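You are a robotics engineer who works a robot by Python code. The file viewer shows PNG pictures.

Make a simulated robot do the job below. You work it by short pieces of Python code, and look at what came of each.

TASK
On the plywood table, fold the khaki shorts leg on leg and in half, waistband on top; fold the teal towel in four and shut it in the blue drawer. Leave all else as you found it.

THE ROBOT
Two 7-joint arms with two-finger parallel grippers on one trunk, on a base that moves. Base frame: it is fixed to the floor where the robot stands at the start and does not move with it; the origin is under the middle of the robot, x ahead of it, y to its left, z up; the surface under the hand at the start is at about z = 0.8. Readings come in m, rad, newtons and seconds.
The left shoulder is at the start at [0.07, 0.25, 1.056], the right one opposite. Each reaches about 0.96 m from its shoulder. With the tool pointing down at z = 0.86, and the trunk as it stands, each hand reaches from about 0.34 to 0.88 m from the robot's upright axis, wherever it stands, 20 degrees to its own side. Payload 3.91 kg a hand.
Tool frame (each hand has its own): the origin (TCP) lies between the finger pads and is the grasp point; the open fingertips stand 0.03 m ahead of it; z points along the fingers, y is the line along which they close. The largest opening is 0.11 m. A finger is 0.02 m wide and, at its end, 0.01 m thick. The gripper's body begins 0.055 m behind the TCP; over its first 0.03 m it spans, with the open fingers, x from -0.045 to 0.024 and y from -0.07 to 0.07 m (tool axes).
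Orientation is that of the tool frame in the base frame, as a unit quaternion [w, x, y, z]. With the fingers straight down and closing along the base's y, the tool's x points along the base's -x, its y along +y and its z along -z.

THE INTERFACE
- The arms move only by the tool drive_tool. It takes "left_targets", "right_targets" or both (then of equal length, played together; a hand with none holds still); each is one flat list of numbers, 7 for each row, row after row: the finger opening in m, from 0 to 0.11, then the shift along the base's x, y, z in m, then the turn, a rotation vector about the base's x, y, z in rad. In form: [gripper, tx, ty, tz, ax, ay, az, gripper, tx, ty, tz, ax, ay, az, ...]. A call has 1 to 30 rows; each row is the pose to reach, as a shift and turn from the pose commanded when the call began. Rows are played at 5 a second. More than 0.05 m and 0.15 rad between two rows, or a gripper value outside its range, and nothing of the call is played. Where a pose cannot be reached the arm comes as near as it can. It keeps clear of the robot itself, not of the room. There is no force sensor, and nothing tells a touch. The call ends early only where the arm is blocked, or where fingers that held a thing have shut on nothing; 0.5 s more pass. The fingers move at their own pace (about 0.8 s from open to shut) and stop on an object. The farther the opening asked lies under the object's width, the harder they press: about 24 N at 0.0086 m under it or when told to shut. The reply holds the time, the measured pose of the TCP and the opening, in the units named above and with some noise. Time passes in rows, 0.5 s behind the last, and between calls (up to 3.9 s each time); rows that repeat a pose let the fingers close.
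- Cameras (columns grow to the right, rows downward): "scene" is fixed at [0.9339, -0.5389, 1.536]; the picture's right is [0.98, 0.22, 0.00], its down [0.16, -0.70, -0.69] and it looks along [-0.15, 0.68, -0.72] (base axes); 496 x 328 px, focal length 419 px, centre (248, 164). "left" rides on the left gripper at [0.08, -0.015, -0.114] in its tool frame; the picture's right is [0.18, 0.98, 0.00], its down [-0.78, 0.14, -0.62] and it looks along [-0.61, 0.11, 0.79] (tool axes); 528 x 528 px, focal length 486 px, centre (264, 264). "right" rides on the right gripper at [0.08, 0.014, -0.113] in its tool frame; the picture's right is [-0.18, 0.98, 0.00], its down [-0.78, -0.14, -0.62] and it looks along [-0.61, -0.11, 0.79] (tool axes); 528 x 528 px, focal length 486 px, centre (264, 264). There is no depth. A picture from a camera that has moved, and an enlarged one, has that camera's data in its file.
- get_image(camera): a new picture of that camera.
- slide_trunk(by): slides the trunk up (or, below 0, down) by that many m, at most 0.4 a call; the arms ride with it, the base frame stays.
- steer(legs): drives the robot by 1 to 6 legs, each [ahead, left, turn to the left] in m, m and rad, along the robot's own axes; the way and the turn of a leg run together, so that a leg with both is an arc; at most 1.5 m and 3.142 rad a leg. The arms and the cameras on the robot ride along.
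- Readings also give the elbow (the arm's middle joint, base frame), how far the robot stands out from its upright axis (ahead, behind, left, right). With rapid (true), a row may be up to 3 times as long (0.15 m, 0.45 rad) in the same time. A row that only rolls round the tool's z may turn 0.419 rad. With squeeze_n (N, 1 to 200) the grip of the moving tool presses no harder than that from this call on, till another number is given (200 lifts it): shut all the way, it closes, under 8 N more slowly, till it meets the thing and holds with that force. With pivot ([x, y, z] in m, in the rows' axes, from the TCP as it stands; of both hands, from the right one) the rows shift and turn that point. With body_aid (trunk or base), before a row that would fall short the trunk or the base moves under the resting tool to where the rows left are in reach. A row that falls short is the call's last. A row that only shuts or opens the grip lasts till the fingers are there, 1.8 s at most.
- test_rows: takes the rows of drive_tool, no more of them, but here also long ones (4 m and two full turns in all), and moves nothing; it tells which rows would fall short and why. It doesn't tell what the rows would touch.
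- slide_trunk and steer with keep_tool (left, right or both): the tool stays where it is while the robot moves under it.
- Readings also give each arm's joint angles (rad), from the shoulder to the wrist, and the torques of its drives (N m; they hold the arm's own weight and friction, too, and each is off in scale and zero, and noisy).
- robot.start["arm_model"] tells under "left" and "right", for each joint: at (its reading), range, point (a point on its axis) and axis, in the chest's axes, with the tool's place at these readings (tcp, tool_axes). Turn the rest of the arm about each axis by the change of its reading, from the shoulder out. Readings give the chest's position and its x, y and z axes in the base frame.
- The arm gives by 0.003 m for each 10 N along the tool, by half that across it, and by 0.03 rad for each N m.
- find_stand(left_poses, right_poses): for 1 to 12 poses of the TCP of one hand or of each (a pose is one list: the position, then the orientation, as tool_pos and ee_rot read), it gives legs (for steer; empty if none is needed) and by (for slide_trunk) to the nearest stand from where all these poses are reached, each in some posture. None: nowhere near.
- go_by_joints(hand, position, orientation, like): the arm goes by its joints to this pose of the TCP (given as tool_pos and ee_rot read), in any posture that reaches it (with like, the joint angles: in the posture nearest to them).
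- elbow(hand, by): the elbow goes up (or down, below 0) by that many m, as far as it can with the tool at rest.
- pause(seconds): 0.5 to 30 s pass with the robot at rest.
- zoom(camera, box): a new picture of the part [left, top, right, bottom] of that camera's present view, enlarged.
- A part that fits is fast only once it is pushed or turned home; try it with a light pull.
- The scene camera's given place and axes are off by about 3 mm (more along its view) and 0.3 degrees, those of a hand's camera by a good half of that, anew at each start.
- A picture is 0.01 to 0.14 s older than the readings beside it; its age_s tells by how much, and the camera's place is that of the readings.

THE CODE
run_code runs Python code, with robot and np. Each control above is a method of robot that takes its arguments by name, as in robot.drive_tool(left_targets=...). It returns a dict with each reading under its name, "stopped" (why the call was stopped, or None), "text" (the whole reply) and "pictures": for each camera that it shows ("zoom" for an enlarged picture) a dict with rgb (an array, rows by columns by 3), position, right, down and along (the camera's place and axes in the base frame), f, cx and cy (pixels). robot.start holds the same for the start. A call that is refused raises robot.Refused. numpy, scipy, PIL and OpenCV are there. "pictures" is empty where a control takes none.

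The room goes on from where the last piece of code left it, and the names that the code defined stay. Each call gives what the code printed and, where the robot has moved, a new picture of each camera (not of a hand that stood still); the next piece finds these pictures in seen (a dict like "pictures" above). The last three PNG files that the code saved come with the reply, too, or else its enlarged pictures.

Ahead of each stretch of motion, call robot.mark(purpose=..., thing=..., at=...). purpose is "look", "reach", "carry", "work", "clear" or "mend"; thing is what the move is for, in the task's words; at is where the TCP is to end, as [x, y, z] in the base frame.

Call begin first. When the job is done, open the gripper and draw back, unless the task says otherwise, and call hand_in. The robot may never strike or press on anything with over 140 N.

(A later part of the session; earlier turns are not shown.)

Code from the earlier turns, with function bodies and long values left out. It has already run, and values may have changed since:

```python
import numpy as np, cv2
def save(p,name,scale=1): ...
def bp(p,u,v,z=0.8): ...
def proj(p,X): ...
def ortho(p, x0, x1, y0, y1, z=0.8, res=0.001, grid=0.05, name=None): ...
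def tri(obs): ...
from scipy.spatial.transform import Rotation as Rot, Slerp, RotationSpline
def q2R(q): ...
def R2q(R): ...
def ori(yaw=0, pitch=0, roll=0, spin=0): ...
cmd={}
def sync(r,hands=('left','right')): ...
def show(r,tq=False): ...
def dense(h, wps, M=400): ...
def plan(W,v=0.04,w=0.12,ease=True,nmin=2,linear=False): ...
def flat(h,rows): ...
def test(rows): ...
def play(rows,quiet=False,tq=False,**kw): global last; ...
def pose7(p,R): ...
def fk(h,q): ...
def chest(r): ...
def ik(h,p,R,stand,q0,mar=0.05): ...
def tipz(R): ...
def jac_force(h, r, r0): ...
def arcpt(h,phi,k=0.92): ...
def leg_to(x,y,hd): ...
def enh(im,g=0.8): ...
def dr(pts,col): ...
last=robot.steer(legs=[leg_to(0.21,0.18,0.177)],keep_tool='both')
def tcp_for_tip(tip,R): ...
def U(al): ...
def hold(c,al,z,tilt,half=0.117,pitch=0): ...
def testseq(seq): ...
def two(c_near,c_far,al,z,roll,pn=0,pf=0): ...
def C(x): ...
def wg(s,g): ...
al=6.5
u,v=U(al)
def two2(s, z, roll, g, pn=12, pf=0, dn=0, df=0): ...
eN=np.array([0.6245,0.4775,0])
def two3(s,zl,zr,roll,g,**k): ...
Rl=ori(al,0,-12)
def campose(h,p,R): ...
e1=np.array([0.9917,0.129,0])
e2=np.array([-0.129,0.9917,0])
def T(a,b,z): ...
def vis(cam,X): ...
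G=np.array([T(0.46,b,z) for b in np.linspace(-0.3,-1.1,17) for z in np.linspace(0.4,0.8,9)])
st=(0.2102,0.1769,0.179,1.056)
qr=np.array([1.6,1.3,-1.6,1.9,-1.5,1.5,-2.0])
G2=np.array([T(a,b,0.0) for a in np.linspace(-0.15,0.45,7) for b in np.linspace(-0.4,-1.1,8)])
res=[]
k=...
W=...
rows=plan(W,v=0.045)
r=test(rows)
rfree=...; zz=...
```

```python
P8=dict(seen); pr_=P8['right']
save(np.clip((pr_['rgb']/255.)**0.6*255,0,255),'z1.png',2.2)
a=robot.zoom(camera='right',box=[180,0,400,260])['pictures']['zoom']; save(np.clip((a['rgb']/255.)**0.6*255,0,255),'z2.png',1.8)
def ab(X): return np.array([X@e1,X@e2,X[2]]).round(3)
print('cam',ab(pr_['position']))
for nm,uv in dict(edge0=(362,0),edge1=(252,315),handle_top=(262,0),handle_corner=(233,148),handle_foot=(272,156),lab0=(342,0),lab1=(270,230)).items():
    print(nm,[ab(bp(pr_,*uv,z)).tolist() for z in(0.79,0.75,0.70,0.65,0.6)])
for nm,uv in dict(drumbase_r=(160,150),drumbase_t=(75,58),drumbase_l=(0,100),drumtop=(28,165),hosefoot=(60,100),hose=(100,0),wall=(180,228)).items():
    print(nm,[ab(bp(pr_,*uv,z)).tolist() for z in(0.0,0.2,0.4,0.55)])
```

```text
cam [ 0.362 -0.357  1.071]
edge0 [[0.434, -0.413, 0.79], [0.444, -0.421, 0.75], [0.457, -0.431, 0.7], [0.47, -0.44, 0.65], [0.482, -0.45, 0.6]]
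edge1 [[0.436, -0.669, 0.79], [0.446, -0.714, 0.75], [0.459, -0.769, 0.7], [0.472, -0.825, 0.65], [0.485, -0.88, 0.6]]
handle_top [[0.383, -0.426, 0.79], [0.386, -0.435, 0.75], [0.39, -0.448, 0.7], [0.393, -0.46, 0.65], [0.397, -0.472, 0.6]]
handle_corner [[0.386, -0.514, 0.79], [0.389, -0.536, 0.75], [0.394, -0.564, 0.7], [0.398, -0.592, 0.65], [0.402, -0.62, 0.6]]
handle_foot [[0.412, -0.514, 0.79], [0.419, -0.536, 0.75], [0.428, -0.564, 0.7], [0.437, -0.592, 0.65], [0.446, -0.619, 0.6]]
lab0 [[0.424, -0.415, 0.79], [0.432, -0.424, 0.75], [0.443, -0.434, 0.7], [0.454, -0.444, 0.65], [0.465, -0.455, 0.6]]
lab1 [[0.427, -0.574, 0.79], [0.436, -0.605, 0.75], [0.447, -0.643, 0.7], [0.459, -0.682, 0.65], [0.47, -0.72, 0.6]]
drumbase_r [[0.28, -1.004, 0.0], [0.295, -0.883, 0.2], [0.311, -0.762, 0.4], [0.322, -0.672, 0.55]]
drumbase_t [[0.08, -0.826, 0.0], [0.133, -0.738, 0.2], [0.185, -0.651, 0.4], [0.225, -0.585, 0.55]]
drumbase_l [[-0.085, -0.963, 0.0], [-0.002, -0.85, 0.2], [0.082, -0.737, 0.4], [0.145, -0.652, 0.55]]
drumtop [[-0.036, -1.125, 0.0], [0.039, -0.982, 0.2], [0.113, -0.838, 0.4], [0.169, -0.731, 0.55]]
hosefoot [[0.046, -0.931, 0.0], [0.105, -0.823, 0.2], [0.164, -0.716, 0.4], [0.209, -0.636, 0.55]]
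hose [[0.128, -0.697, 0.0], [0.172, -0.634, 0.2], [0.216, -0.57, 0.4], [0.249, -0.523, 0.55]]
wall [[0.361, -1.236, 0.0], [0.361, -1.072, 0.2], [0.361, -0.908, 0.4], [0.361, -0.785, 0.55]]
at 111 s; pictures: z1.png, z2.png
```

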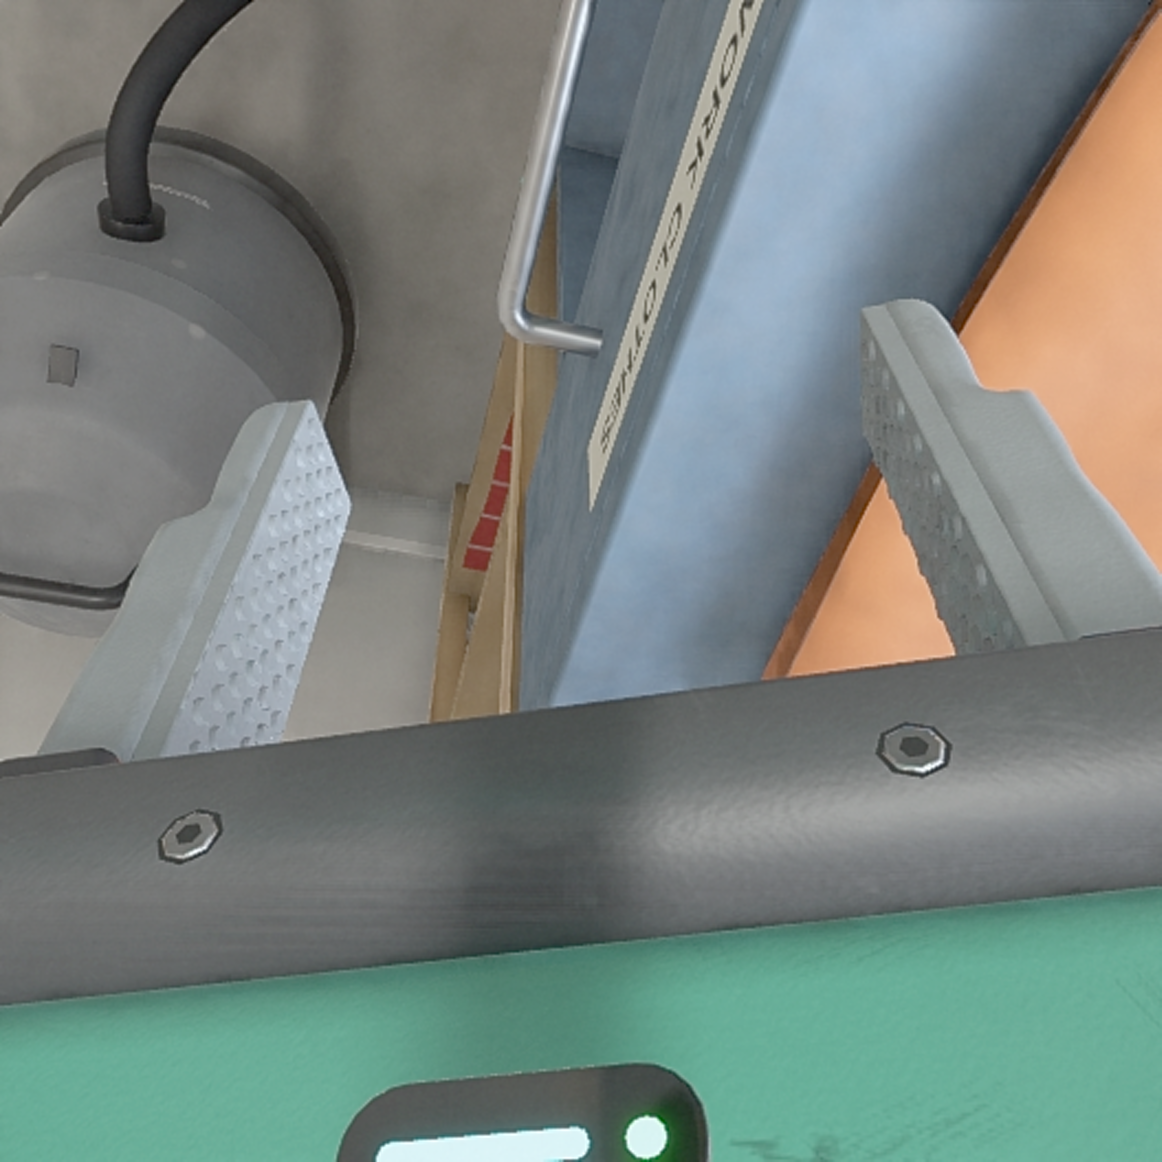

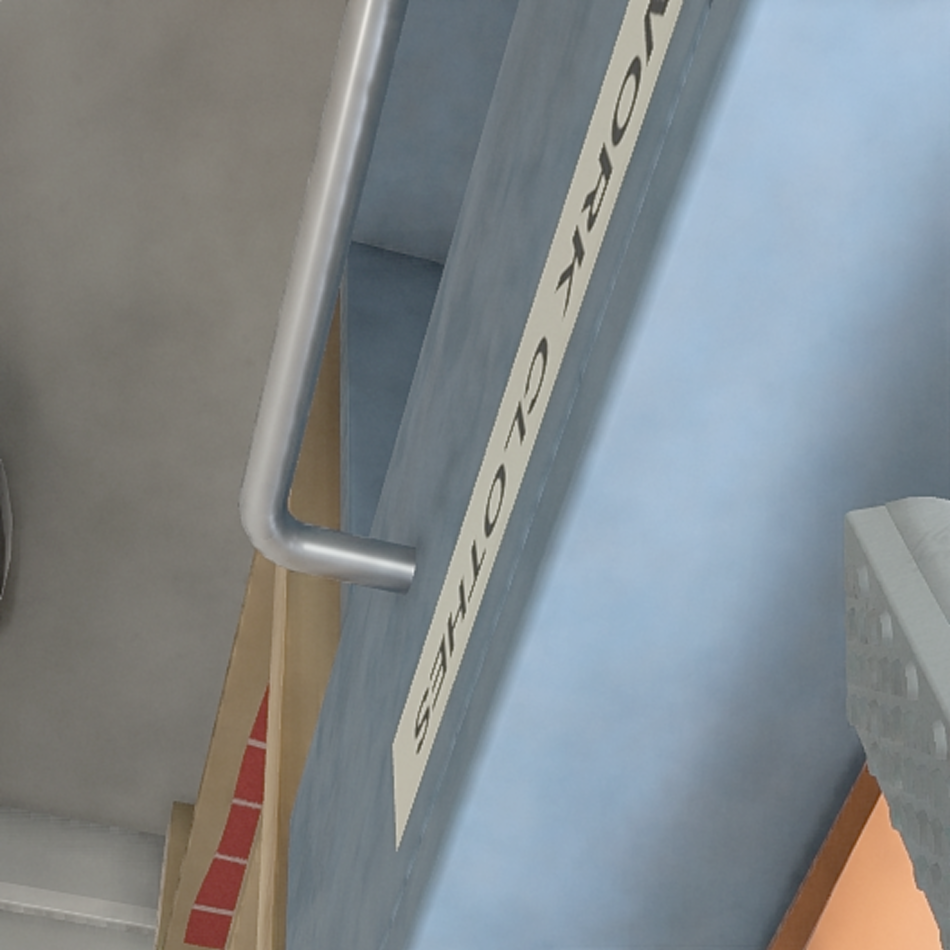

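```python
pl_=P8['left']
for uv in[(335,0),(290,170),(255,305)]:
    for z in(0.81,0.82):
        X=bp(pl_,*uv,z); print(uv,z,X.round(3),'s',round(float(-(X-eN)@v),3),'u',round(float((X-eN)@u),3))
ortho(zz,0.58,0.90,0.14,0.42,z=0.815,res=0.0004,grid=0.02,name='o1.png')
TA=np.degrees(np.arctan2(e1[1],e1[0]))
for hd in(-0.45,-0.6,-0.75):
  for cz in (1.056,):
    st=(0.0,0.0,hd,cz)
    for spin in(90,-90):
        q=np.array([1.3,1.0,-1.3,1.5,-1.5,1.0,-2.0+(1.5 if spin>0 else 3.0)]); out=[]
        for a in(0.33,0.39,0.25,0.10):
            q,ep,er=ik('right',T(a,-0.49,0.67),ori(TA,55,0,spin),st,q); out.append((round(ep,3),round(er,2)))
            if a in(0.39,0.10): print('   ',q.round(2))
        print(hd,spin,out)
    q=np.array(last['left_joint angles'])
    for b,z,ro in((-0.55,0.80,-30),(-0.55,0.72,-30),(-0.47,0.64,-35)):
        q,ep,er=ik('left',T(0.28,b,z),ori(TA,0,ro),st,q); _,_,pts,_=fk('left',q); Wd=Rot.from_euler('z',hd).apply(pts)+[0,0,cz]
        print('  L',round(ep,3),q.round(2),'elbow',ab(Wd[3]),'wrist',ab(Wd[5]))
```

```text
(335, 0) 0.81 [0.66  0.334 0.81 ] s 0.147 u 0.019
(335, 0) 0.82 [0.659 0.334 0.82 ] s 0.146 u 0.018
(290, 170) 0.81 [0.739 0.341 0.81 ] s 0.149 u 0.099
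(290, 170) 0.82 [0.735 0.341 0.82 ] s 0.148 u 0.094
(255, 305) 0.81 [0.835 0.35  0.81 ] s 0.151 u 0.195
(255, 305) 0.82 [0.826 0.349 0.82 ] s 0.15 u 0.186
    [ 0.64  0.91 -1.15  1.88 -2.73  0.53 -0.9 ]
    [-1.    1.21  0.16  2.25 -2.81  0.14 -1.07]
-0.45 90 [(np.float64(0.0), np.float64(0.0)), (np.float64(0.0), np.float64(0.0)), (np.float64(0.0), np.float64(0.0)), (np.float64(0.0), np.float64(0.0))]
    [ 0.29  0.73 -0.66  1.88 -2.53  0.69  1.75]
    [-0.98  1.16  0.16  2.25 -2.54  0.17  1.78]
-0.45 -90 [(np.float64(0.0), np.float64(0.0)), (np.float64(0.0), np.float64(0.0)), (np.float64(0.0), np.float64(0.0)), (np.float64(0.0), np.float64(0.0))]
  L 0.0 [ 1.49 -0.24 -1.73  1.29 -1.92  0.97 -0.91] elbow [ 0.45  -0.131  1.024] wrist [ 0.28  -0.455  0.965]
  L 0.0 [ 1.37 -0.26 -1.82  1.21 -2.    0.88 -0.91] elbow [ 0.438 -0.133  0.979] wrist [ 0.28  -0.455  0.885]
  L 0.0 [ 1.21 -0.07 -1.88  1.46 -2.4   0.82 -0.67] elbow [ 0.476 -0.069  0.912] wrist [ 0.28  -0.361  0.796]
    [ 0.84  0.75 -1.36  1.77 -2.65  0.5  -0.95]
    [-0.26  1.33 -0.54  2.2  -2.81  0.19 -1.  ]
-0.6 90 [(np.float64(0.0), np.float64(0.0)), (np.float64(0.0), np.float64(0.0)), (np.float64(0.0), np.float64(0.0)), (np.float64(0.0), np.float64(0.0))]
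    [ 0.5   0.62 -0.88  1.77 -2.49  0.68  1.72]
    [-0.34  1.3  -0.45  2.2  -2.63  0.21  1.94]
-0.6 -90 [(np.float64(0.0), np.float64(0.0)), (np.float64(0.0), np.float64(0.0)), (np.float64(0.0), np.float64(0.0)), (np.float64(0.0), np.float64(0.0))]
  L 0.0 [ 1.47 -0.05 -1.69  1.43 -2.01  1.04 -0.8 ] elbow [ 0.485 -0.151  1.015] wrist [ 0.28  -0.455  0.965]
  L 0.0 [ 1.36 -0.07 -1.77  1.36 -2.11  0.94 -0.79] elbow [ 0.474 -0.151  0.97 ] wrist [ 0.28  -0.455  0.885]
  L 0.0 [ 1.18  0.1  -1.83  1.58 -2.49  0.89 -0.58] elbow [ 0.505 -0.087  0.902] wrist [ 0.28  -0.361  0.796]
    [ 0.95  0.57 -1.47  1.65 -2.53  0.48 -1.06]
    [ 0.62  1.26 -1.39  2.14 -2.75  0.21 -1.  ]
-0.75 90 [(np.float64(0.0), np.float64(0.0)), (np.float64(0.0), np.float64(0.0)), (np.float64(0.0), np.float64(0.0)), (np.float64(0.0), np.float64(0.0))]
    [ 0.64  0.48 -1.03  1.65 -2.42  0.67  1.65]
    [ 0.28  1.22 -0.99  2.14 -2.37  0.28  1.7 ]
-0.75 -90 [(np.float64(0.0), np.float64(0.0)), (np.float64(0.0), np.float64(0.0)), (np.float64(0.0), np.float64(0.0)), (np.float64(0.0), np.float64(0.0))]
  L 0.0 [ 1.44  0.15 -1.66  1.57 -2.09  1.1  -0.71] elbow [ 0.516 -0.172  1.006] wrist [ 0.28  -0.455  0.965]
  L 0.0 [ 1.33  0.13 -1.73  1.5  -2.2   1.   -0.69] elbow [ 0.505 -0.171  0.961] wrist [ 0.28  -0.455  0.885]
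  L 0.0 [ 1.15  0.28 -1.78  1.7  -2.57  0.96 -0.5 ] elbow [ 0.531 -0.107  0.895] wrist [ 0.28  -0.361  0.796]
at 111 s; pictures: o1.png
```

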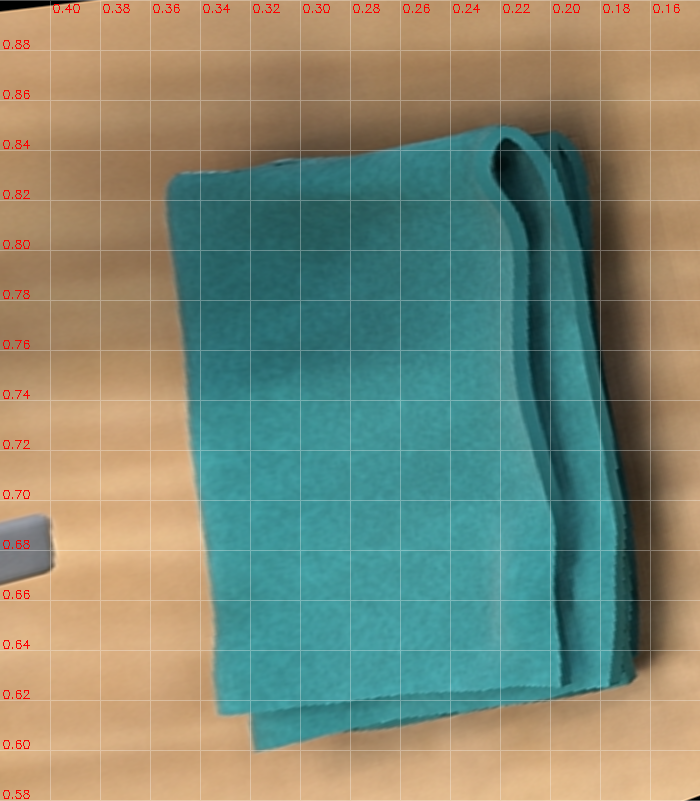

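```python
robot.mark(purpose='reach',thing='teal towel (folded edge)',at=[0.73,0.322,0.84])
eM=eN+0.088*u+np.array([-0.0015,0,0])
def one(s,z,roll,g): R=ori(5.5,0,roll); return (tcp_for_tip(eM-s*v+[0,0,z],R),R,g)
rows=plan({'left':[one(0.172,0.835,-14,0.063),one(0.173,0.809,-14,0.063)]},v=0.025); r=test(rows)
play(rows,tq=True); print(jac_force('left',last,rfree))
```

```text
6 rows: every row is in reach
t 112.9 stopped: None base [0.2102, 0.1769, 0.179] chest z 1.0557
  left [0.7311, 0.3215, 0.8418] err mm [ 1.8 -1.3  3.7] rot [ 0.004 -0.004  0.005] gap 0.0622 elbow [0.548, 0.6882, 1.0849]
     q [1.663, 0.553, -1.763, 1.861, -1.45, 1.183, -1.944] tq [18.95, -1.46, 4.22, -0.59, -0.24, -0.23, 0.23]
  right [0.4401, -0.3907, 0.9645] err mm [ 0.1 -0.7 -0.5] rot [0.001 0.002 0.001] gap 0.0795 elbow [0.067, -0.3608, 1.0821]
     q [1.51, 2.499, -1.236, 2.304, -1.407, 1.712, -2.129] tq [-8.09, 1.01, 6.34, -2.08, -0.03, -0.04, -0.03]
[ 2.6 -0.5  7. ]
at 113 s; pictures: scene, left
```

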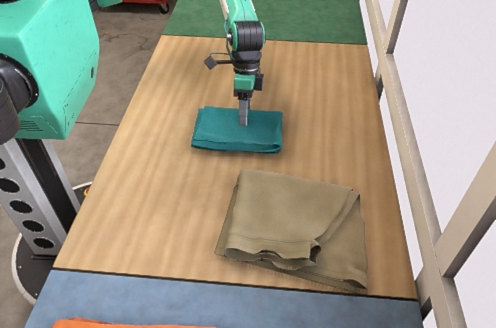

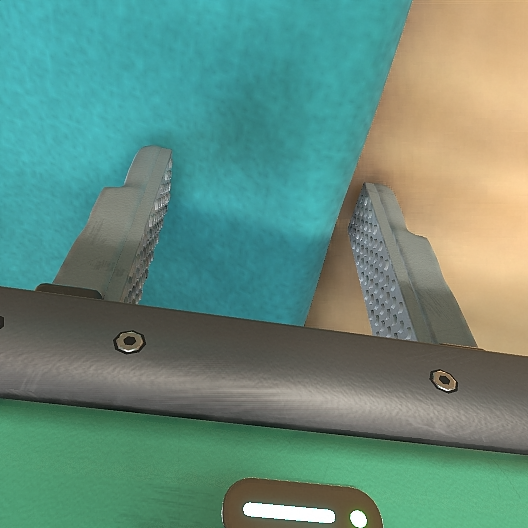

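```python
rr=[]
for g,ro in zip([0.056,0.049,0.042,0.035,0.028,0.020,0.011,0.0,0.0],[16,18,21,24,27,29,30,30,30]):
    ge=max(g,0.019); a=np.radians(ro)
    rr.append(one(0.2035-ge/2*np.cos(a),0.8202-ge/2*np.sin(a)-0.003,-ro,g))
rows={'left':rr}; r=test(rows)
if 'every row' in r['text']:
    play(rows,tq=True)
    robot.mark(purpose='carry',thing='teal towel',at=[0.70,0.29,1.0])
    play(plan({'left':[one(0.198,0.86,-33,0),one(0.205,0.95,-38,0)]},v=0.03))
    zz=robot.zoom(camera='scene',box=[160,30,340,170])['pictures']['zoom']; save(zz,'z1.png',2.4)
```

```text
9 rows: every row is in reach
t 115.1 stopped: None base [0.2102, 0.1769, 0.179] chest z 1.0557
  left [0.733, 0.3077, 0.8392] err mm [ 1.9 -0.7  0.8] rot [-0.007 -0.006 -0.001] gap 0.0167 elbow [0.524, 0.7151, 1.043]
     q [1.538, 0.644, -1.667, 1.878, -1.389, 0.986, -2.072] tq [20.8, -0.8, 7.14, 0.42, 0.02, -0.41, 0.09]
  right [0.4406, -0.3903, 0.9648] err mm [ 0.6 -0.3 -0.2] rot [-0.     0.003  0.001] gap 0.0795 elbow [0.068, -0.361, 1.082]
     q [1.51, 2.499, -1.234, 2.304, -1.405, 1.712, -2.129] tq [-7.51, 1.52, 6.36, -2.11, -0.01, -0.07, -0.08]
t 117.0 stopped: None base [0.2102, 0.1769, 0.179] chest z 1.0562
  left [0.7339, 0.3018, 0.974] err mm [ 2.  -0.4  0.4] rot [-0.002 -0.002 -0.002] gap 0.0141 elbow [0.514, 0.724, 1.0878]
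  right [0.4408, -0.39, 0.9644] err mm [ 0.8 -0.  -0.6] rot [-0.     0.003  0.001] gap 0.0795 elbow [0.0669, -0.361, 1.082]
at 118 s; pictures: scene, left, z1.png
```

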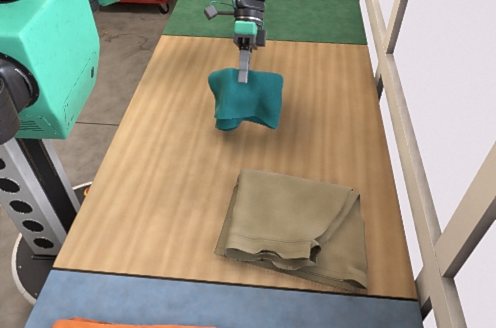

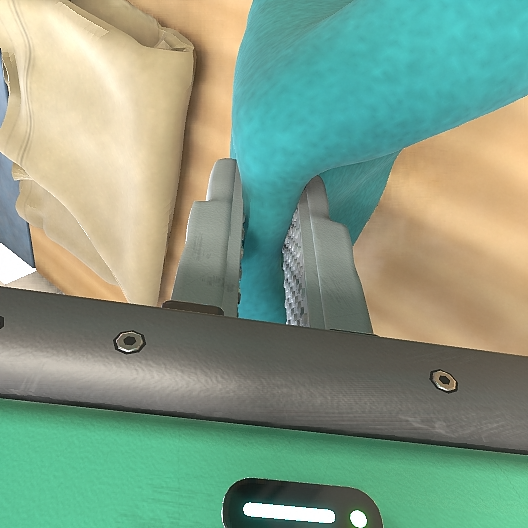

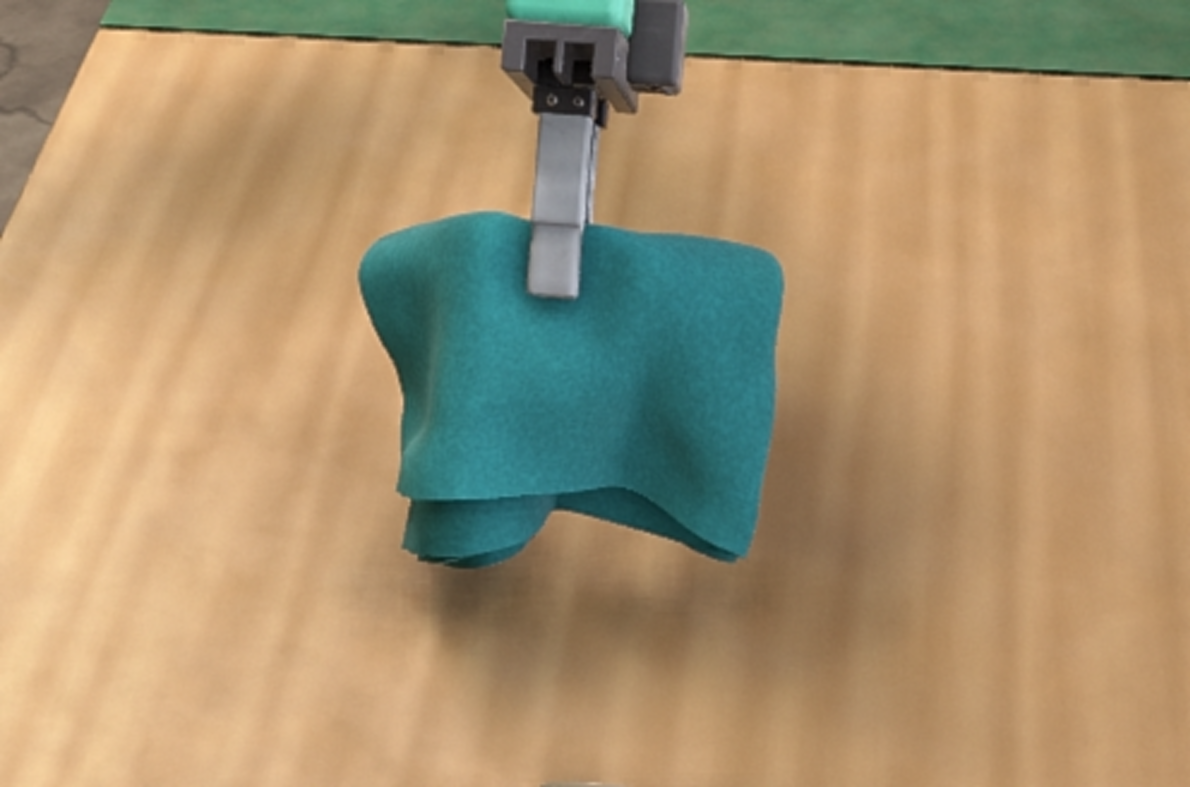

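```python
stand=(-0.05,0.0,-0.55)
def rel2world(p,R,fromst,tost):
    # pose given in the world with the robot at fromst -> the same pose on the robot when it stands at tost
    dR=Rot.from_euler('z',tost[2]-fromst[2]); return dR.apply(np.array(p)-[fromst[0],fromst[1],0])+[tost[0],tost[1],0], dR*R
now=last['robot x, y, heading']
Rh=ori(TA,52,0,90)
pR,RR=rel2world(T(0.20,-0.48,0.96),Rh,stand,now)
pL,RL=rel2world(T(0.42,-0.10,1.04),ori(TA-25,0,-38),stand,now)
print(pR,pL,(RL*cmd['left'][1].inv()).magnitude(),(RR*cmd['right'][1].inv()).magnitude())
rows=plan({'right':[(pR,RR,0.04)],'left':[(pL,RL,0)]},v=0.045,w=0.135); r=test(rows)
st=(*stand,1.056); q=np.array([0.8,0.8,-1.3,1.8,-2.6,0.5,-0.95])
for a,z in((0.2,0.96),(0.28,0.75),(0.39,0.67),(0.25,0.67),(0.10,0.67)):
    q,ep,er=ik('right',T(a,-0.49,z),Rh,st,q); _,_,pts,_=fk('right',q); Wd=Rot.from_euler('z',st[2]).apply(pts)+[st[0],st[1],st[3]]; print(a,z,round(ep,3),q.round(2),'elbow',ab(Wd[3]))
q=np.array(last['left_joint angles'])
for b,z,ro in((-0.55,0.80,-30),(-0.55,0.72,-30),(-0.47,0.64,-35)):
    q,ep,er=ik('left',T(0.28,b,z),ori(TA,0,ro),st,q); _,_,pts,_=fk('left',q); Wd=Rot.from_euler('z',st[2]).apply(pts)+[st[0],st[1],st[3]]
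    print('  L',round(ep,3),q.round(2),'elbow',ab(Wd[3]),'wrist',ab(Wd[5]))
```

```text
[0.74150434 0.04778217 0.96      ] [0.59773549 0.46269385 1.04      ] 0.3260279186796426 0.9685622470839252
14 rows: right hand would fall short: row 7, 8, 9, 10, 11 (row 7: joint 4 at its end (1 is at the shoulder); short by 0.042 m and 0.07 rad; another posture of the arm reaches the last pose; with body_aid the robot looks for a place from which the rows are in reach)
0.2 0.96 0.0 [ 1.16  1.28 -1.05  2.36 -1.93  0.9  -1.1 ] elbow [-0.297 -0.602  1.013]
0.28 0.75 0.0 [ 0.78  0.99 -1.17  2.06 -2.47  0.68 -1.04] elbow [-0.225 -0.59   0.895]
0.39 0.67 0.0 [ 0.81  0.68 -1.23  1.68 -2.51  0.6  -1.12] elbow [-0.119 -0.564  0.839]
0.25 0.67 0.0 [ 0.61  1.   -1.17  1.99 -2.63  0.53 -1.02] elbow [-0.251 -0.572  0.87 ]
0.1 0.67 0.0 [ 0.07  1.32 -0.83  2.19 -2.81  0.31 -0.91] elbow [-0.38  -0.543  0.946]
  L 0.0 [ 1.49 -0.06 -1.72  1.32 -1.91  0.97 -0.96] elbow [ 0.439 -0.125  1.022] wrist [ 0.28  -0.455  0.965]
  L 0.0 [ 1.38 -0.09 -1.79  1.24 -2.    0.87 -0.95] elbow [ 0.427 -0.128  0.977] wrist [ 0.28  -0.455  0.885]
  L 0.0 [ 1.21  0.1  -1.82  1.49 -2.38  0.8  -0.73] elbow [ 0.461 -0.059  0.912] wrist [ 0.28  -0.361  0.796]
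at 119 s; pictures: scene
```

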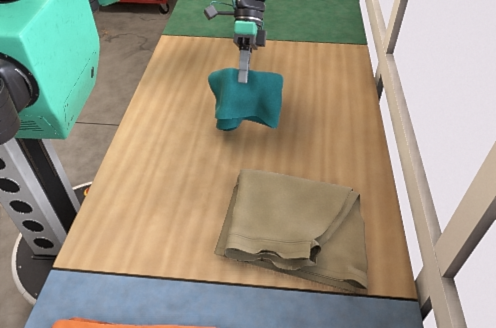

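```python
rows=plan({'right':[([0.47,-0.39,0.965],ori(-138,6),0.06)],'left':[(pL,RL,0)]},v=0.04,w=0.14); r=test(rows)
if 'every row' in r['text']:
    robot.mark(purpose='look',thing='floor in front of the blue drawer',at=[0.47,-0.39,0.965])
    play(rows)
    pr_=robot.get_image(camera='right')['pictures']['right']; P9=pr_
    save(np.clip((pr_['rgb']/255.)**0.7*255,0,255),'z1.png',2)
    ortho(pr_,-0.8,0.6,-1.4,0.1,z=0.0,res=0.002,grid=0.1,name='o1.png')
```

```text
12 rows: every row is in reach
t 122.1 stopped: None base [0.2102, 0.1769, 0.179] chest z 1.0558
  left [0.6001, 0.4627, 1.0401] err mm [2.4 0.  0.1] rot [-0.006  0.001 -0.001] gap 0.0141 elbow [0.304, 0.8289, 1.0941]
  right [0.4713, -0.3897, 0.9653] err mm [1.3 0.3 0.3] rot [0.002 0.005 0.005] gap 0.0595 elbow [0.1161, -0.3871, 1.1388]
at 123 s; pictures: scene, right, left, z1.png, o1.png
```

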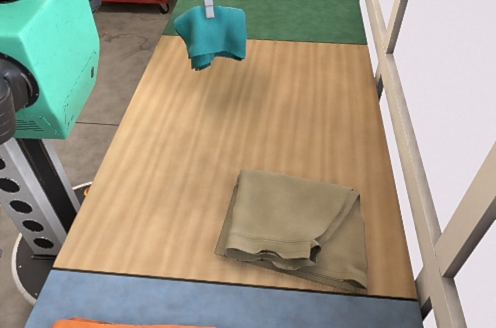

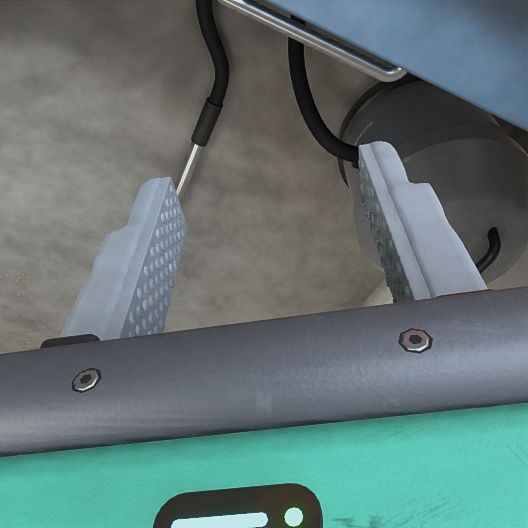

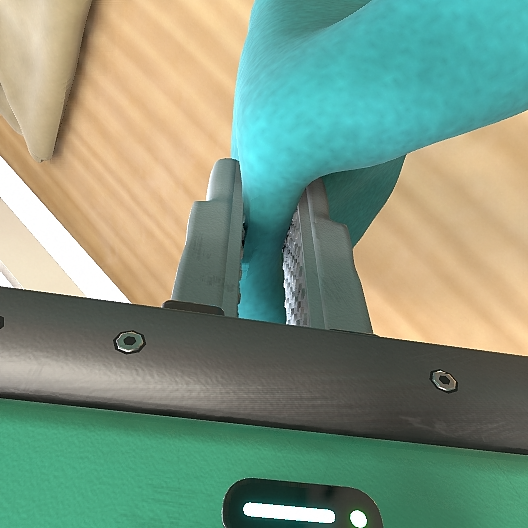

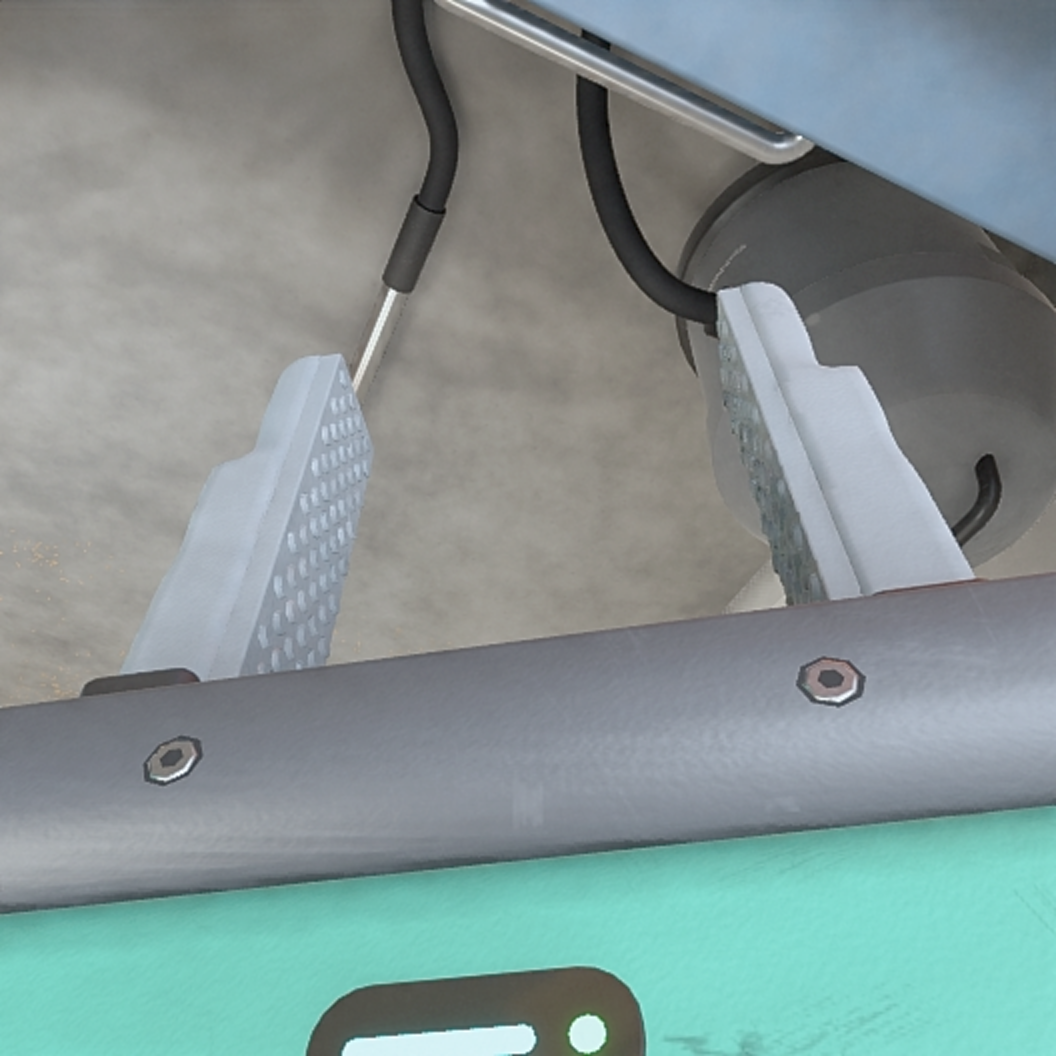

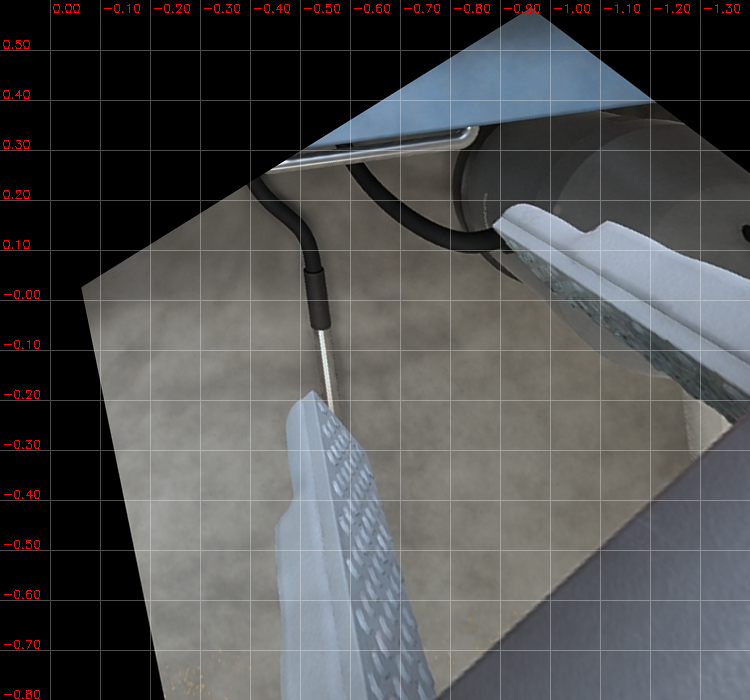

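```python
X,e=tri([(P8['right'],235,147),(P9,390,75)]); print('handle corner',ab(X),e)
for z in(0.66,0.68,0.70): print(z,ab(bp(P8['right'],262,0,z)),ab(bp(P9,235,3,z)),ab(bp(P9,380,72,z)))
W={'right':[([0.60,-0.36,0.975],ori(-88,12),0.05),([0.72,-0.18,0.975],Slerp([0,1],Rot.concatenate([ori(-88,12),RR]))(0.5),0.045),(pR,RR,0.04)]}
rows=plan(W,v=0.046,w=0.14); r=test(rows)
```

```text
handle corner [ 0.397 -0.573  0.683] [0.00010670866852262797, 0.00010670866852294209]
0.66 [ 0.392 -0.457  0.66 ] [ 0.388 -0.44   0.66 ] [ 0.389 -0.573  0.66 ]
0.68 [ 0.391 -0.452  0.68 ] [ 0.393 -0.439  0.68 ] [ 0.395 -0.565  0.68 ]
0.7 [ 0.39  -0.448  0.7  ] [ 0.399 -0.437  0.7  ] [ 0.4   -0.557  0.7  ]
20 rows: every row is in reach
at 123 s; pictures: scene
```

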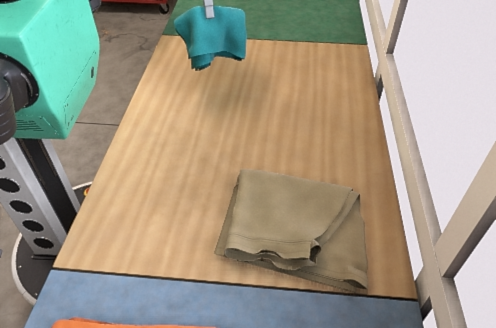

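```python
robot.mark(purpose='carry',thing='teal towel (to the blue drawer)',at=[float(x) for x in T(0.42,-0.10,1.04)])
lg=leg_to(*stand); print(lg)
last=robot.steer(legs=[lg],keep_tool='right'); sync(last); show(last,True)
```

```text
[-0.22812702152998107, -0.22684576035353157, -0.7290000000000001]
t 129.9 stopped: None base [-0.0497, 0.004, -0.556] chest z 1.0587
  left [0.4309, -0.0451, 1.0398] err mm [0. 0. 0.] rot [0. 0. 0.] gap 0.014 elbow [0.4539, 0.426, 1.0959]
     q [1.824, 1.269, -1.428, 2.271, -1.073, 1.169, -1.871] tq [12.63, -4.34, 6.49, -2.91, -0.05, -0.69, -0.01]
  right [0.4689, -0.3916, 0.9645] err mm [0. 0. 0.] rot [0. 0. 0.] gap 0.0595 elbow [0.159, -0.5329, 1.0538]
     q [1.541, 0.284, -1.264, 1.363, -1.684, 1.958, -0.232] tq [29.01, 0.68, 8.39, 0.79, 0.13, 0.1, -0.01]
at 130 s; pictures: scene, right, left
```

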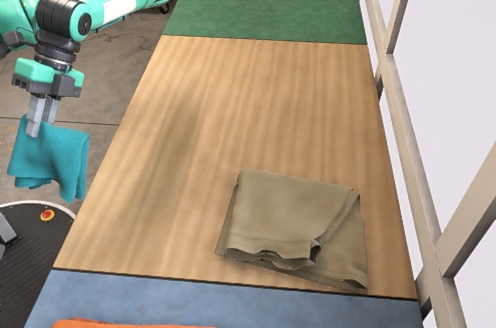

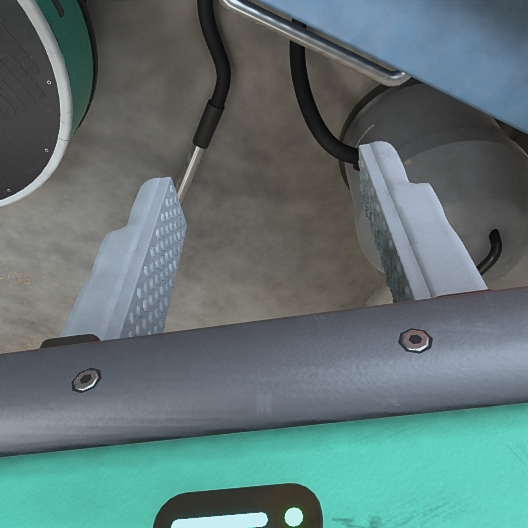

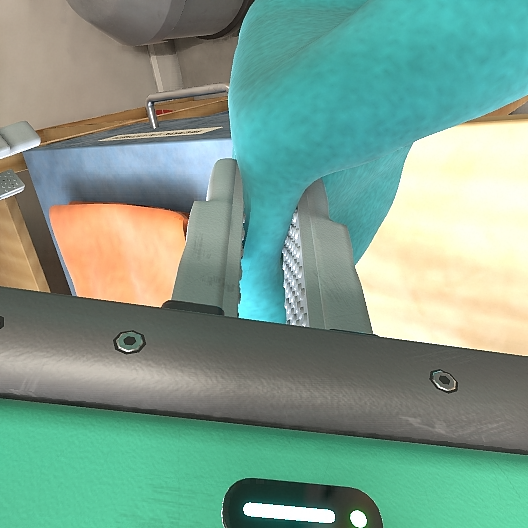

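```python
Rm=Slerp([0,1],Rot.concatenate([cmd['right'][1],Rh]))(0.6)
rows=plan({'right':[(T(0.30,-0.475,0.90),Rm,0.045),(T(0.305,-0.49,0.745),Rh,0.036)]},v=0.04,w=0.135); r=test(rows)
if 'every row' in r['text']:
    robot.mark(purpose='reach',thing='blue drawer (handle)',at=[float(x) for x in T(0.385,-0.49,0.688)])
    play(rows,tq=True); rfree=last
    P10=robot.get_image(camera='right')['pictures']['right']; save(P10,'z1.png',2)
```

```text
12 rows: every row is in reach
t 133.5 stopped: None base [-0.0496, 0.0041, -0.556] chest z 1.0597
  left [0.4299, -0.0457, 1.0399] err mm [-1.  -0.6  0.1] rot [0. 0. 0.] gap 0.014 elbow [0.455, 0.426, 1.097]
     q [1.822, 1.269, -1.429, 2.271, -1.075, 1.168, -1.873] tq [12.82, -4.12, 6.47, -2.92, -0.13, -0.66, -0.06]
  right [0.3641, -0.4469, 0.745] err mm [-1.6 -0.3  0. ] rot [ 0.001 -0.001  0.   ] gap 0.0365 elbow [-0.112, -0.6279, 0.9371]
     q [1.031, 0.967, -1.471, 2.018, -2.56, 0.593, -0.845] tq [19.83, 5.26, 7.65, 3.18, -0.14, -0.67, -0.06]
at 134 s; pictures: scene, right, z1.png
```

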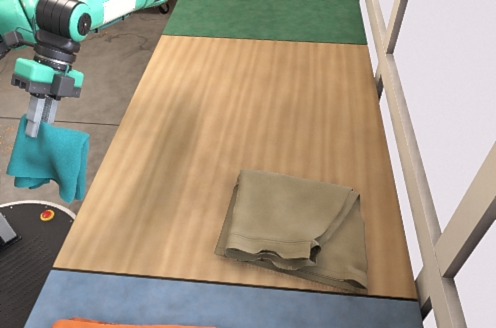

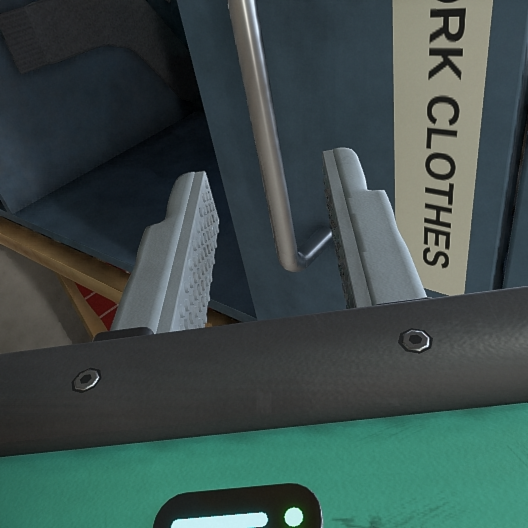

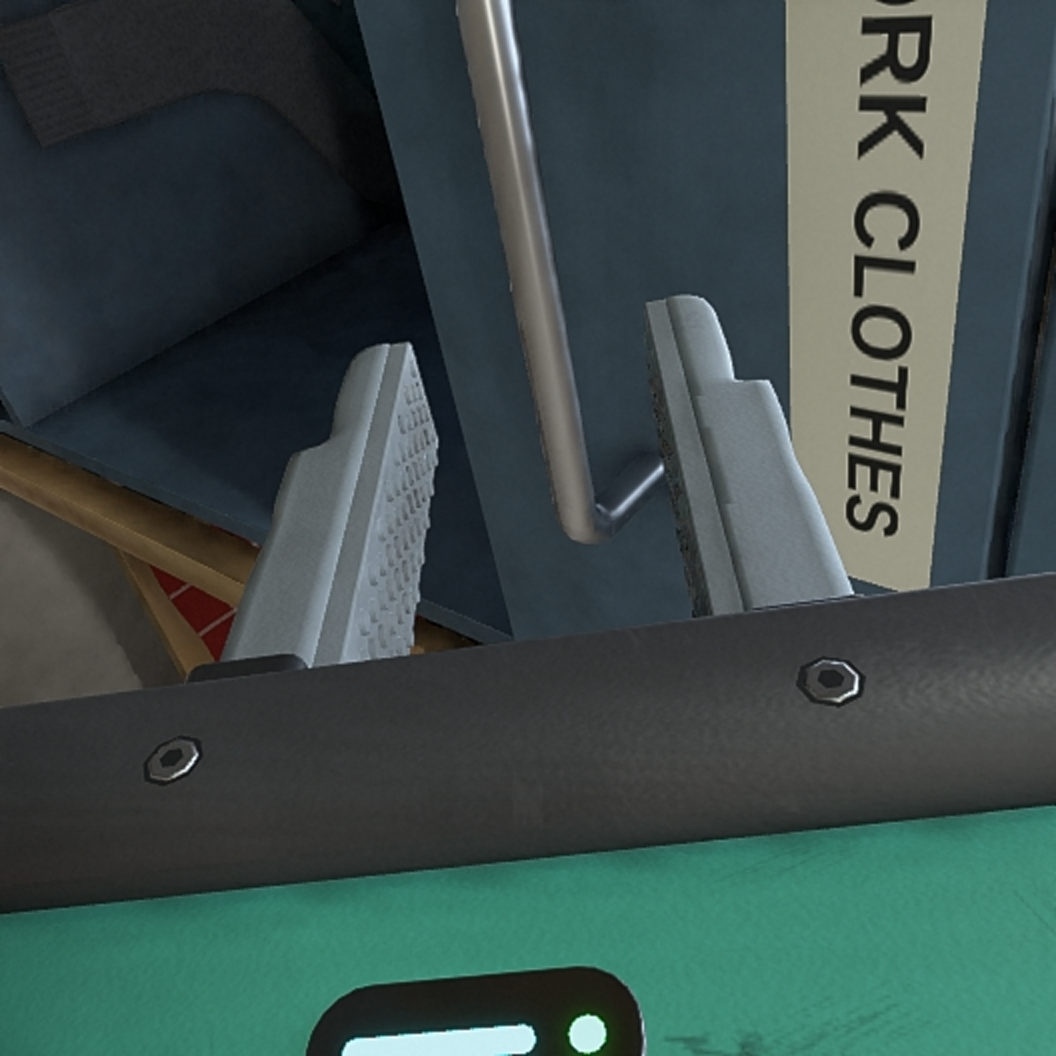

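```python
def ray(p,u_,v_): d=np.array(p['along'])+np.array(p['right'])*(u_-p['cx'])/p['f']+np.array(p['down'])*(v_-p['cy'])/p['f']; return d/np.linalg.norm(d)
def onplane(p,u_,v_,n,d0): d=ray(p,u_,v_); o=np.array(p['position']); return o+d*(d0-n@o)/(n@d)
P9b=dict(P9); P9b['position']=np.array(P9['position'])+[-0.0024,-0.0019,-0.0008]
for nm,p,l in(('P9',P9,((235,3),(380,73))),('P9b',P9b,((240,4),(384,76))),('P8',P8['right'],((263,0),(234,140)))):
    n=np.cross(ray(p,*l[0]),ray(p,*l[1])); d0=n@np.array(p['position'])
    print(nm,[ab(onplane(P10,*uv,n,d0)).tolist() for uv in((241.5,0),(289,255))])
for a0 in(0.43,0.434):
    print(a0,{nm:ab(onplane(P10,*uv,e1,a0)).tolist() for nm,uv in dict(bot0=(178,0),bot1=(256,316),top1=(497,287),foot=(333,232),labend=(465,295)).items()})
print('corner',ab(tri([(P10,292,262),(P9b,394,79)])[0]))
```

```text
P9 [[0.392, -0.446, 0.674], [0.392, -0.581, 0.674]]
P9b [[0.391, -0.446, 0.675], [0.39, -0.578, 0.676]]
P8 [[0.392, -0.446, 0.674], [0.396, -0.584, 0.67]]
0.43 {'bot0': [0.43, -0.452, 0.593], 'bot1': [0.43, -0.704, 0.588], 'top1': [0.43, -0.595, 0.778], 'foot': [0.43, -0.587, 0.68], 'labend': [0.43, -0.607, 0.763]}
0.434 {'bot0': [0.434, -0.453, 0.588], 'bot1': [0.434, -0.709, 0.583], 'top1': [0.434, -0.598, 0.777], 'foot': [0.434, -0.591, 0.677], 'labend': [0.434, -0.611, 0.762]}
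corner [ 0.391 -0.583  0.676]
at 134 s; pictures: none, as the robot has not moved
```

```python
hb=-0.495; ha=0.383; hz=0.6825
rows=plan({'right':[(T(ha-0.03,hb,hz+0.0235),Rh,0.034),(T(ha,hb,hz),Rh,0.034)]},v=0.03)
rows['right']+=[(T(ha,hb,hz),Rh,0.0)]
r=test(rows); play(rows,tq=True); rgrip=last
if last['right_finger_gap']>0.005:
    robot.mark(purpose='work',thing='blue drawer (pull open)',at=[float(x) for x in T(ha-0.28,hb,hz)])
    rows={'right':[(T(ha-d,hb,hz),Rh,0) for d in(0.006,0.018,0.036,0.06,0.085,0.11,0.135,0.16,0.18,0.19)]}
    r=test(rows); play(rows,tq=True)
```

```text
6 rows: every row is in reach
t 136.0 stopped: None base [-0.0496, 0.0041, -0.556] chest z 1.0583
  left [0.4301, -0.0457, 1.0398] err mm [-0.8 -0.6  0. ] rot [0. 0. 0.] gap 0.014 elbow [0.455, 0.4259, 1.096]
     q [1.824, 1.269, -1.428, 2.269, -1.073, 1.169, -1.871] tq [12.48, -4.48, 6.75, -3.16, -0.06, -0.65, -0.05]
  right [0.4427, -0.4422, 0.6817] err mm [-1.  -0.7 -0.8] rot [ 0.007  0.005 -0.003] gap 0.0118 elbow [-0.035, -0.6041, 0.899]
     q [1.019, 0.747, -1.508, 1.724, -2.576, 0.515, -0.864] tq [24.4, 3.83, 10.1, 4.58, -0.49, -0.97, -0.14]
10 rows: every row is in reach
t 138.4 stopped: None base [-0.0496, 0.0041, -0.556] chest z 1.0591
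  left [0.43, -0.0455, 1.0397] err mm [-0.9 -0.4 -0.1] rot [0. 0. 0.] gap 0.014 elbow [0.455, 0.4261, 1.0971]
     q [1.822, 1.269, -1.428, 2.269, -1.075, 1.168, -1.873] tq [12.95, -4.48, 6.73, -3.13, -0.09, -0.62, -0.04]
  right [0.2545, -0.4653, 0.6823] err mm [-0.8  0.7 -0.2] rot [ 0.006  0.001 -0.   ] gap 0.0118 elbow [-0.2252, -0.6069, 0.918]
     q [0.585, 1.168, -1.215, 2.103, -2.698, 0.44, -0.922] tq [14.27, 14.93, 7.04, 3.66, -0.59, -0.17, -0.25]
at 139 s; pictures: scene, right
```

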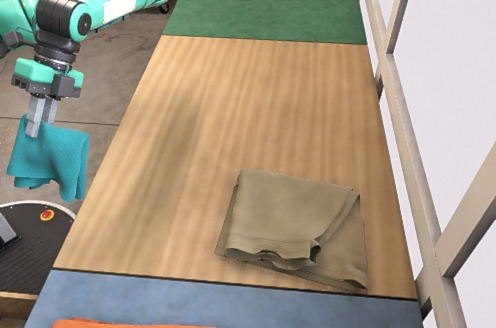

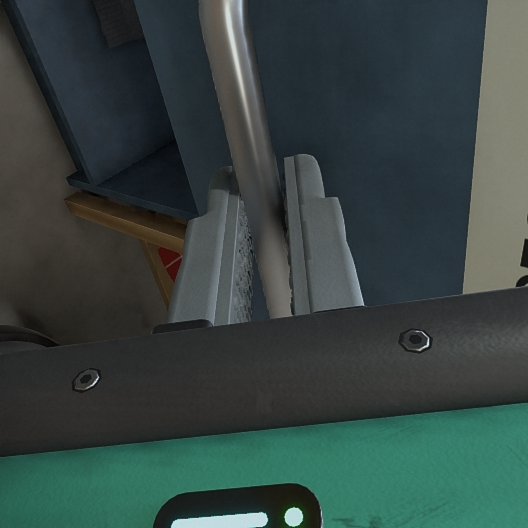

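```python
pl_=robot.get_image(camera='left')['pictures']['left']
a=robot.zoom(camera='left',box=[0,0,260,260])['pictures']['zoom']; save(np.clip((a['rgb']/255.)**0.7*255,0,255),'z1.png',1.8)
b=robot.zoom(camera='scene',box=[0,260,102,328])['pictures']['zoom']; save(np.clip((b['rgb']/255.)**0.7*255,0,255),'z2.png',1.6)
```

```text
at 140 s; pictures: z1.png, z2.png
```

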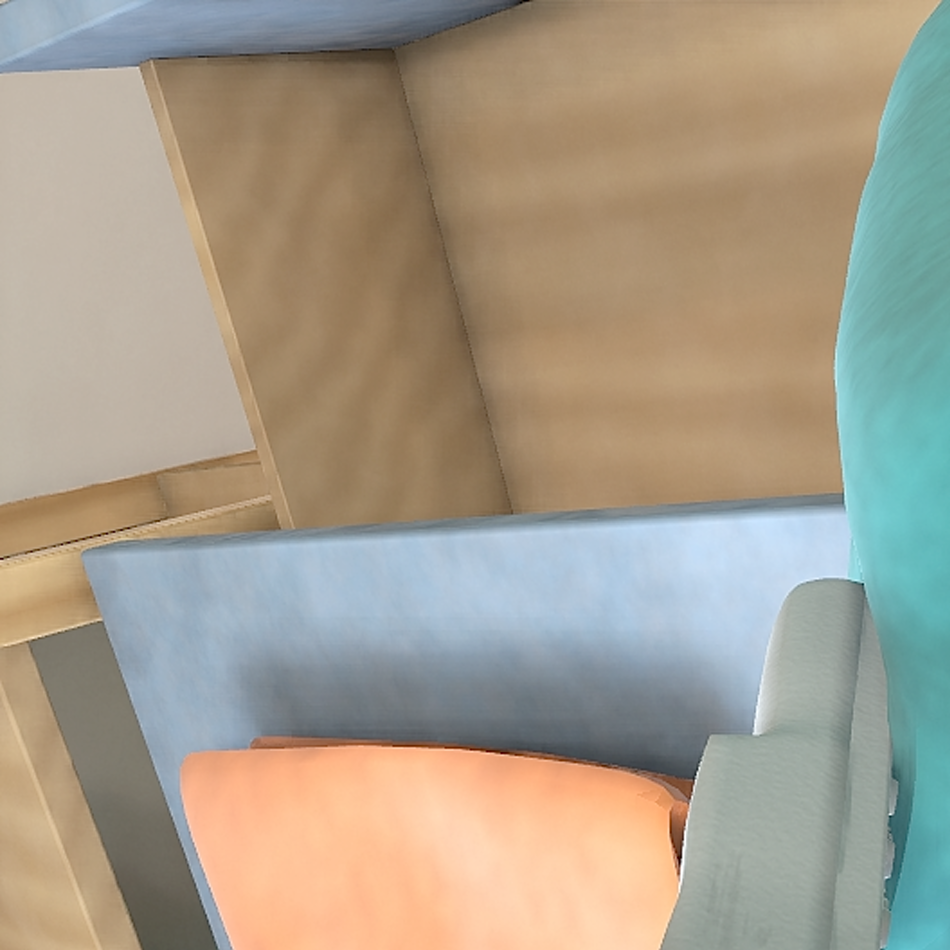

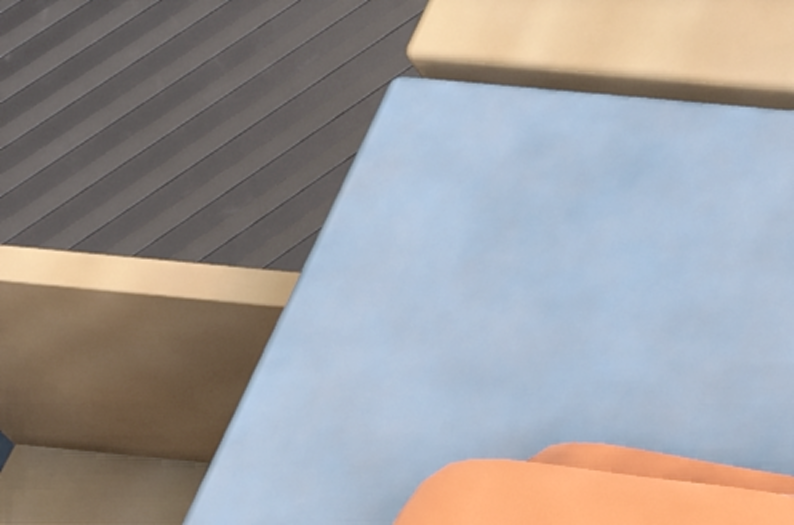

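```python
for a0 in(0.255,0.26,0.265):
    print(a0,'floor corner R',ab(onplane(a,395/1.8,50/1.8,e1,a0)),'wall top R',ab(onplane(a,153/1.8,61/1.8,e1,a0)),'floor corner L',ab(onplane(b,14/1.6,443/1.6,e1,a0)))
for z in(0.58,0.59,0.60,0.61,0.62): print(z,'R floor line',ab(bp(a,395/1.8,50/1.8,z)),ab(bp(a,512/1.8,512/1.8,z)),'L floor line',ab(bp(b,14/1.6,443/1.6,z)),ab(bp(b,208/1.6,462/1.6,z)))
for z in(0.72,0.73,0.74,0.75,0.76): print(z,'R top',ab(bp(a,153/1.8,61/1.8,z)),ab(bp(a,292/1.8,525/1.8,z)),'L top',ab(bp(b,0,281/1.6,z)),ab(bp(b,0,246/1.6,z)))
print('cab corners',ab(bp(a,82/1.8,552/1.8,0.8)),ab(bp(b,395/1.6,77/1.6,0.8)))
```

```text
0.255 floor corner R [ 0.255 -0.768  0.573] wall top R [ 0.255 -0.763  0.696] floor corner L [ 0.255 -0.294  0.599]
0.26 floor corner R [ 0.26  -0.736  0.597] wall top R [ 0.26  -0.731  0.715] floor corner L [ 0.26  -0.297  0.607]
0.265 floor corner R [ 0.265 -0.705  0.621] wall top R [ 0.265 -0.7    0.733] floor corner L [ 0.265 -0.3    0.615]
0.58 R floor line [ 0.256 -0.759  0.58 ] [ 0.464 -0.763  0.58 ] L floor line [ 0.243 -0.287  0.58 ] [ 0.304 -0.287  0.58 ]
0.59 R floor line [ 0.259 -0.746  0.59 ] [ 0.462 -0.75   0.59 ] L floor line [ 0.249 -0.291  0.59 ] [ 0.31  -0.291  0.59 ]
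0.6 R floor line [ 0.261 -0.732  0.6  ] [ 0.461 -0.737  0.6  ] L floor line [ 0.256 -0.295  0.6  ] [ 0.316 -0.295  0.6  ]
0.61 R floor line [ 0.263 -0.719  0.61 ] [ 0.459 -0.723  0.61 ] L floor line [ 0.262 -0.298  0.61 ] [ 0.321 -0.299  0.61 ]
0.62 R floor line [ 0.265 -0.706  0.62 ] [ 0.457 -0.71   0.62 ] L floor line [ 0.268 -0.302  0.62 ] [ 0.327 -0.303  0.62 ]
0.72 R top [ 0.261 -0.722  0.72 ] [ 0.44  -0.727  0.72 ] L top [ 0.307 -0.298  0.72 ] [ 0.302 -0.289  0.72 ]
0.73 R top [ 0.264 -0.705  0.73 ] [ 0.438 -0.71   0.73 ] L top [ 0.313 -0.303  0.73 ] [ 0.308 -0.293  0.73 ]
0.74 R top [ 0.267 -0.688  0.74 ] [ 0.437 -0.692  0.74 ] L top [ 0.32  -0.307  0.74 ] [ 0.315 -0.298  0.74 ]
0.75 R top [ 0.27  -0.671  0.75 ] [ 0.435 -0.675  0.75 ] L top [ 0.327 -0.311  0.75 ] [ 0.322 -0.302  0.75 ]
0.76 R top [ 0.272 -0.654  0.76 ] [ 0.434 -0.658  0.76 ] L top [ 0.334 -0.316  0.76 ] [ 0.329 -0.307  0.76 ]
cab corners [ 0.431 -0.749  0.8  ] [ 0.433 -0.271  0.8  ]
at 140 s; pictures: none, as the robot has not moved
```

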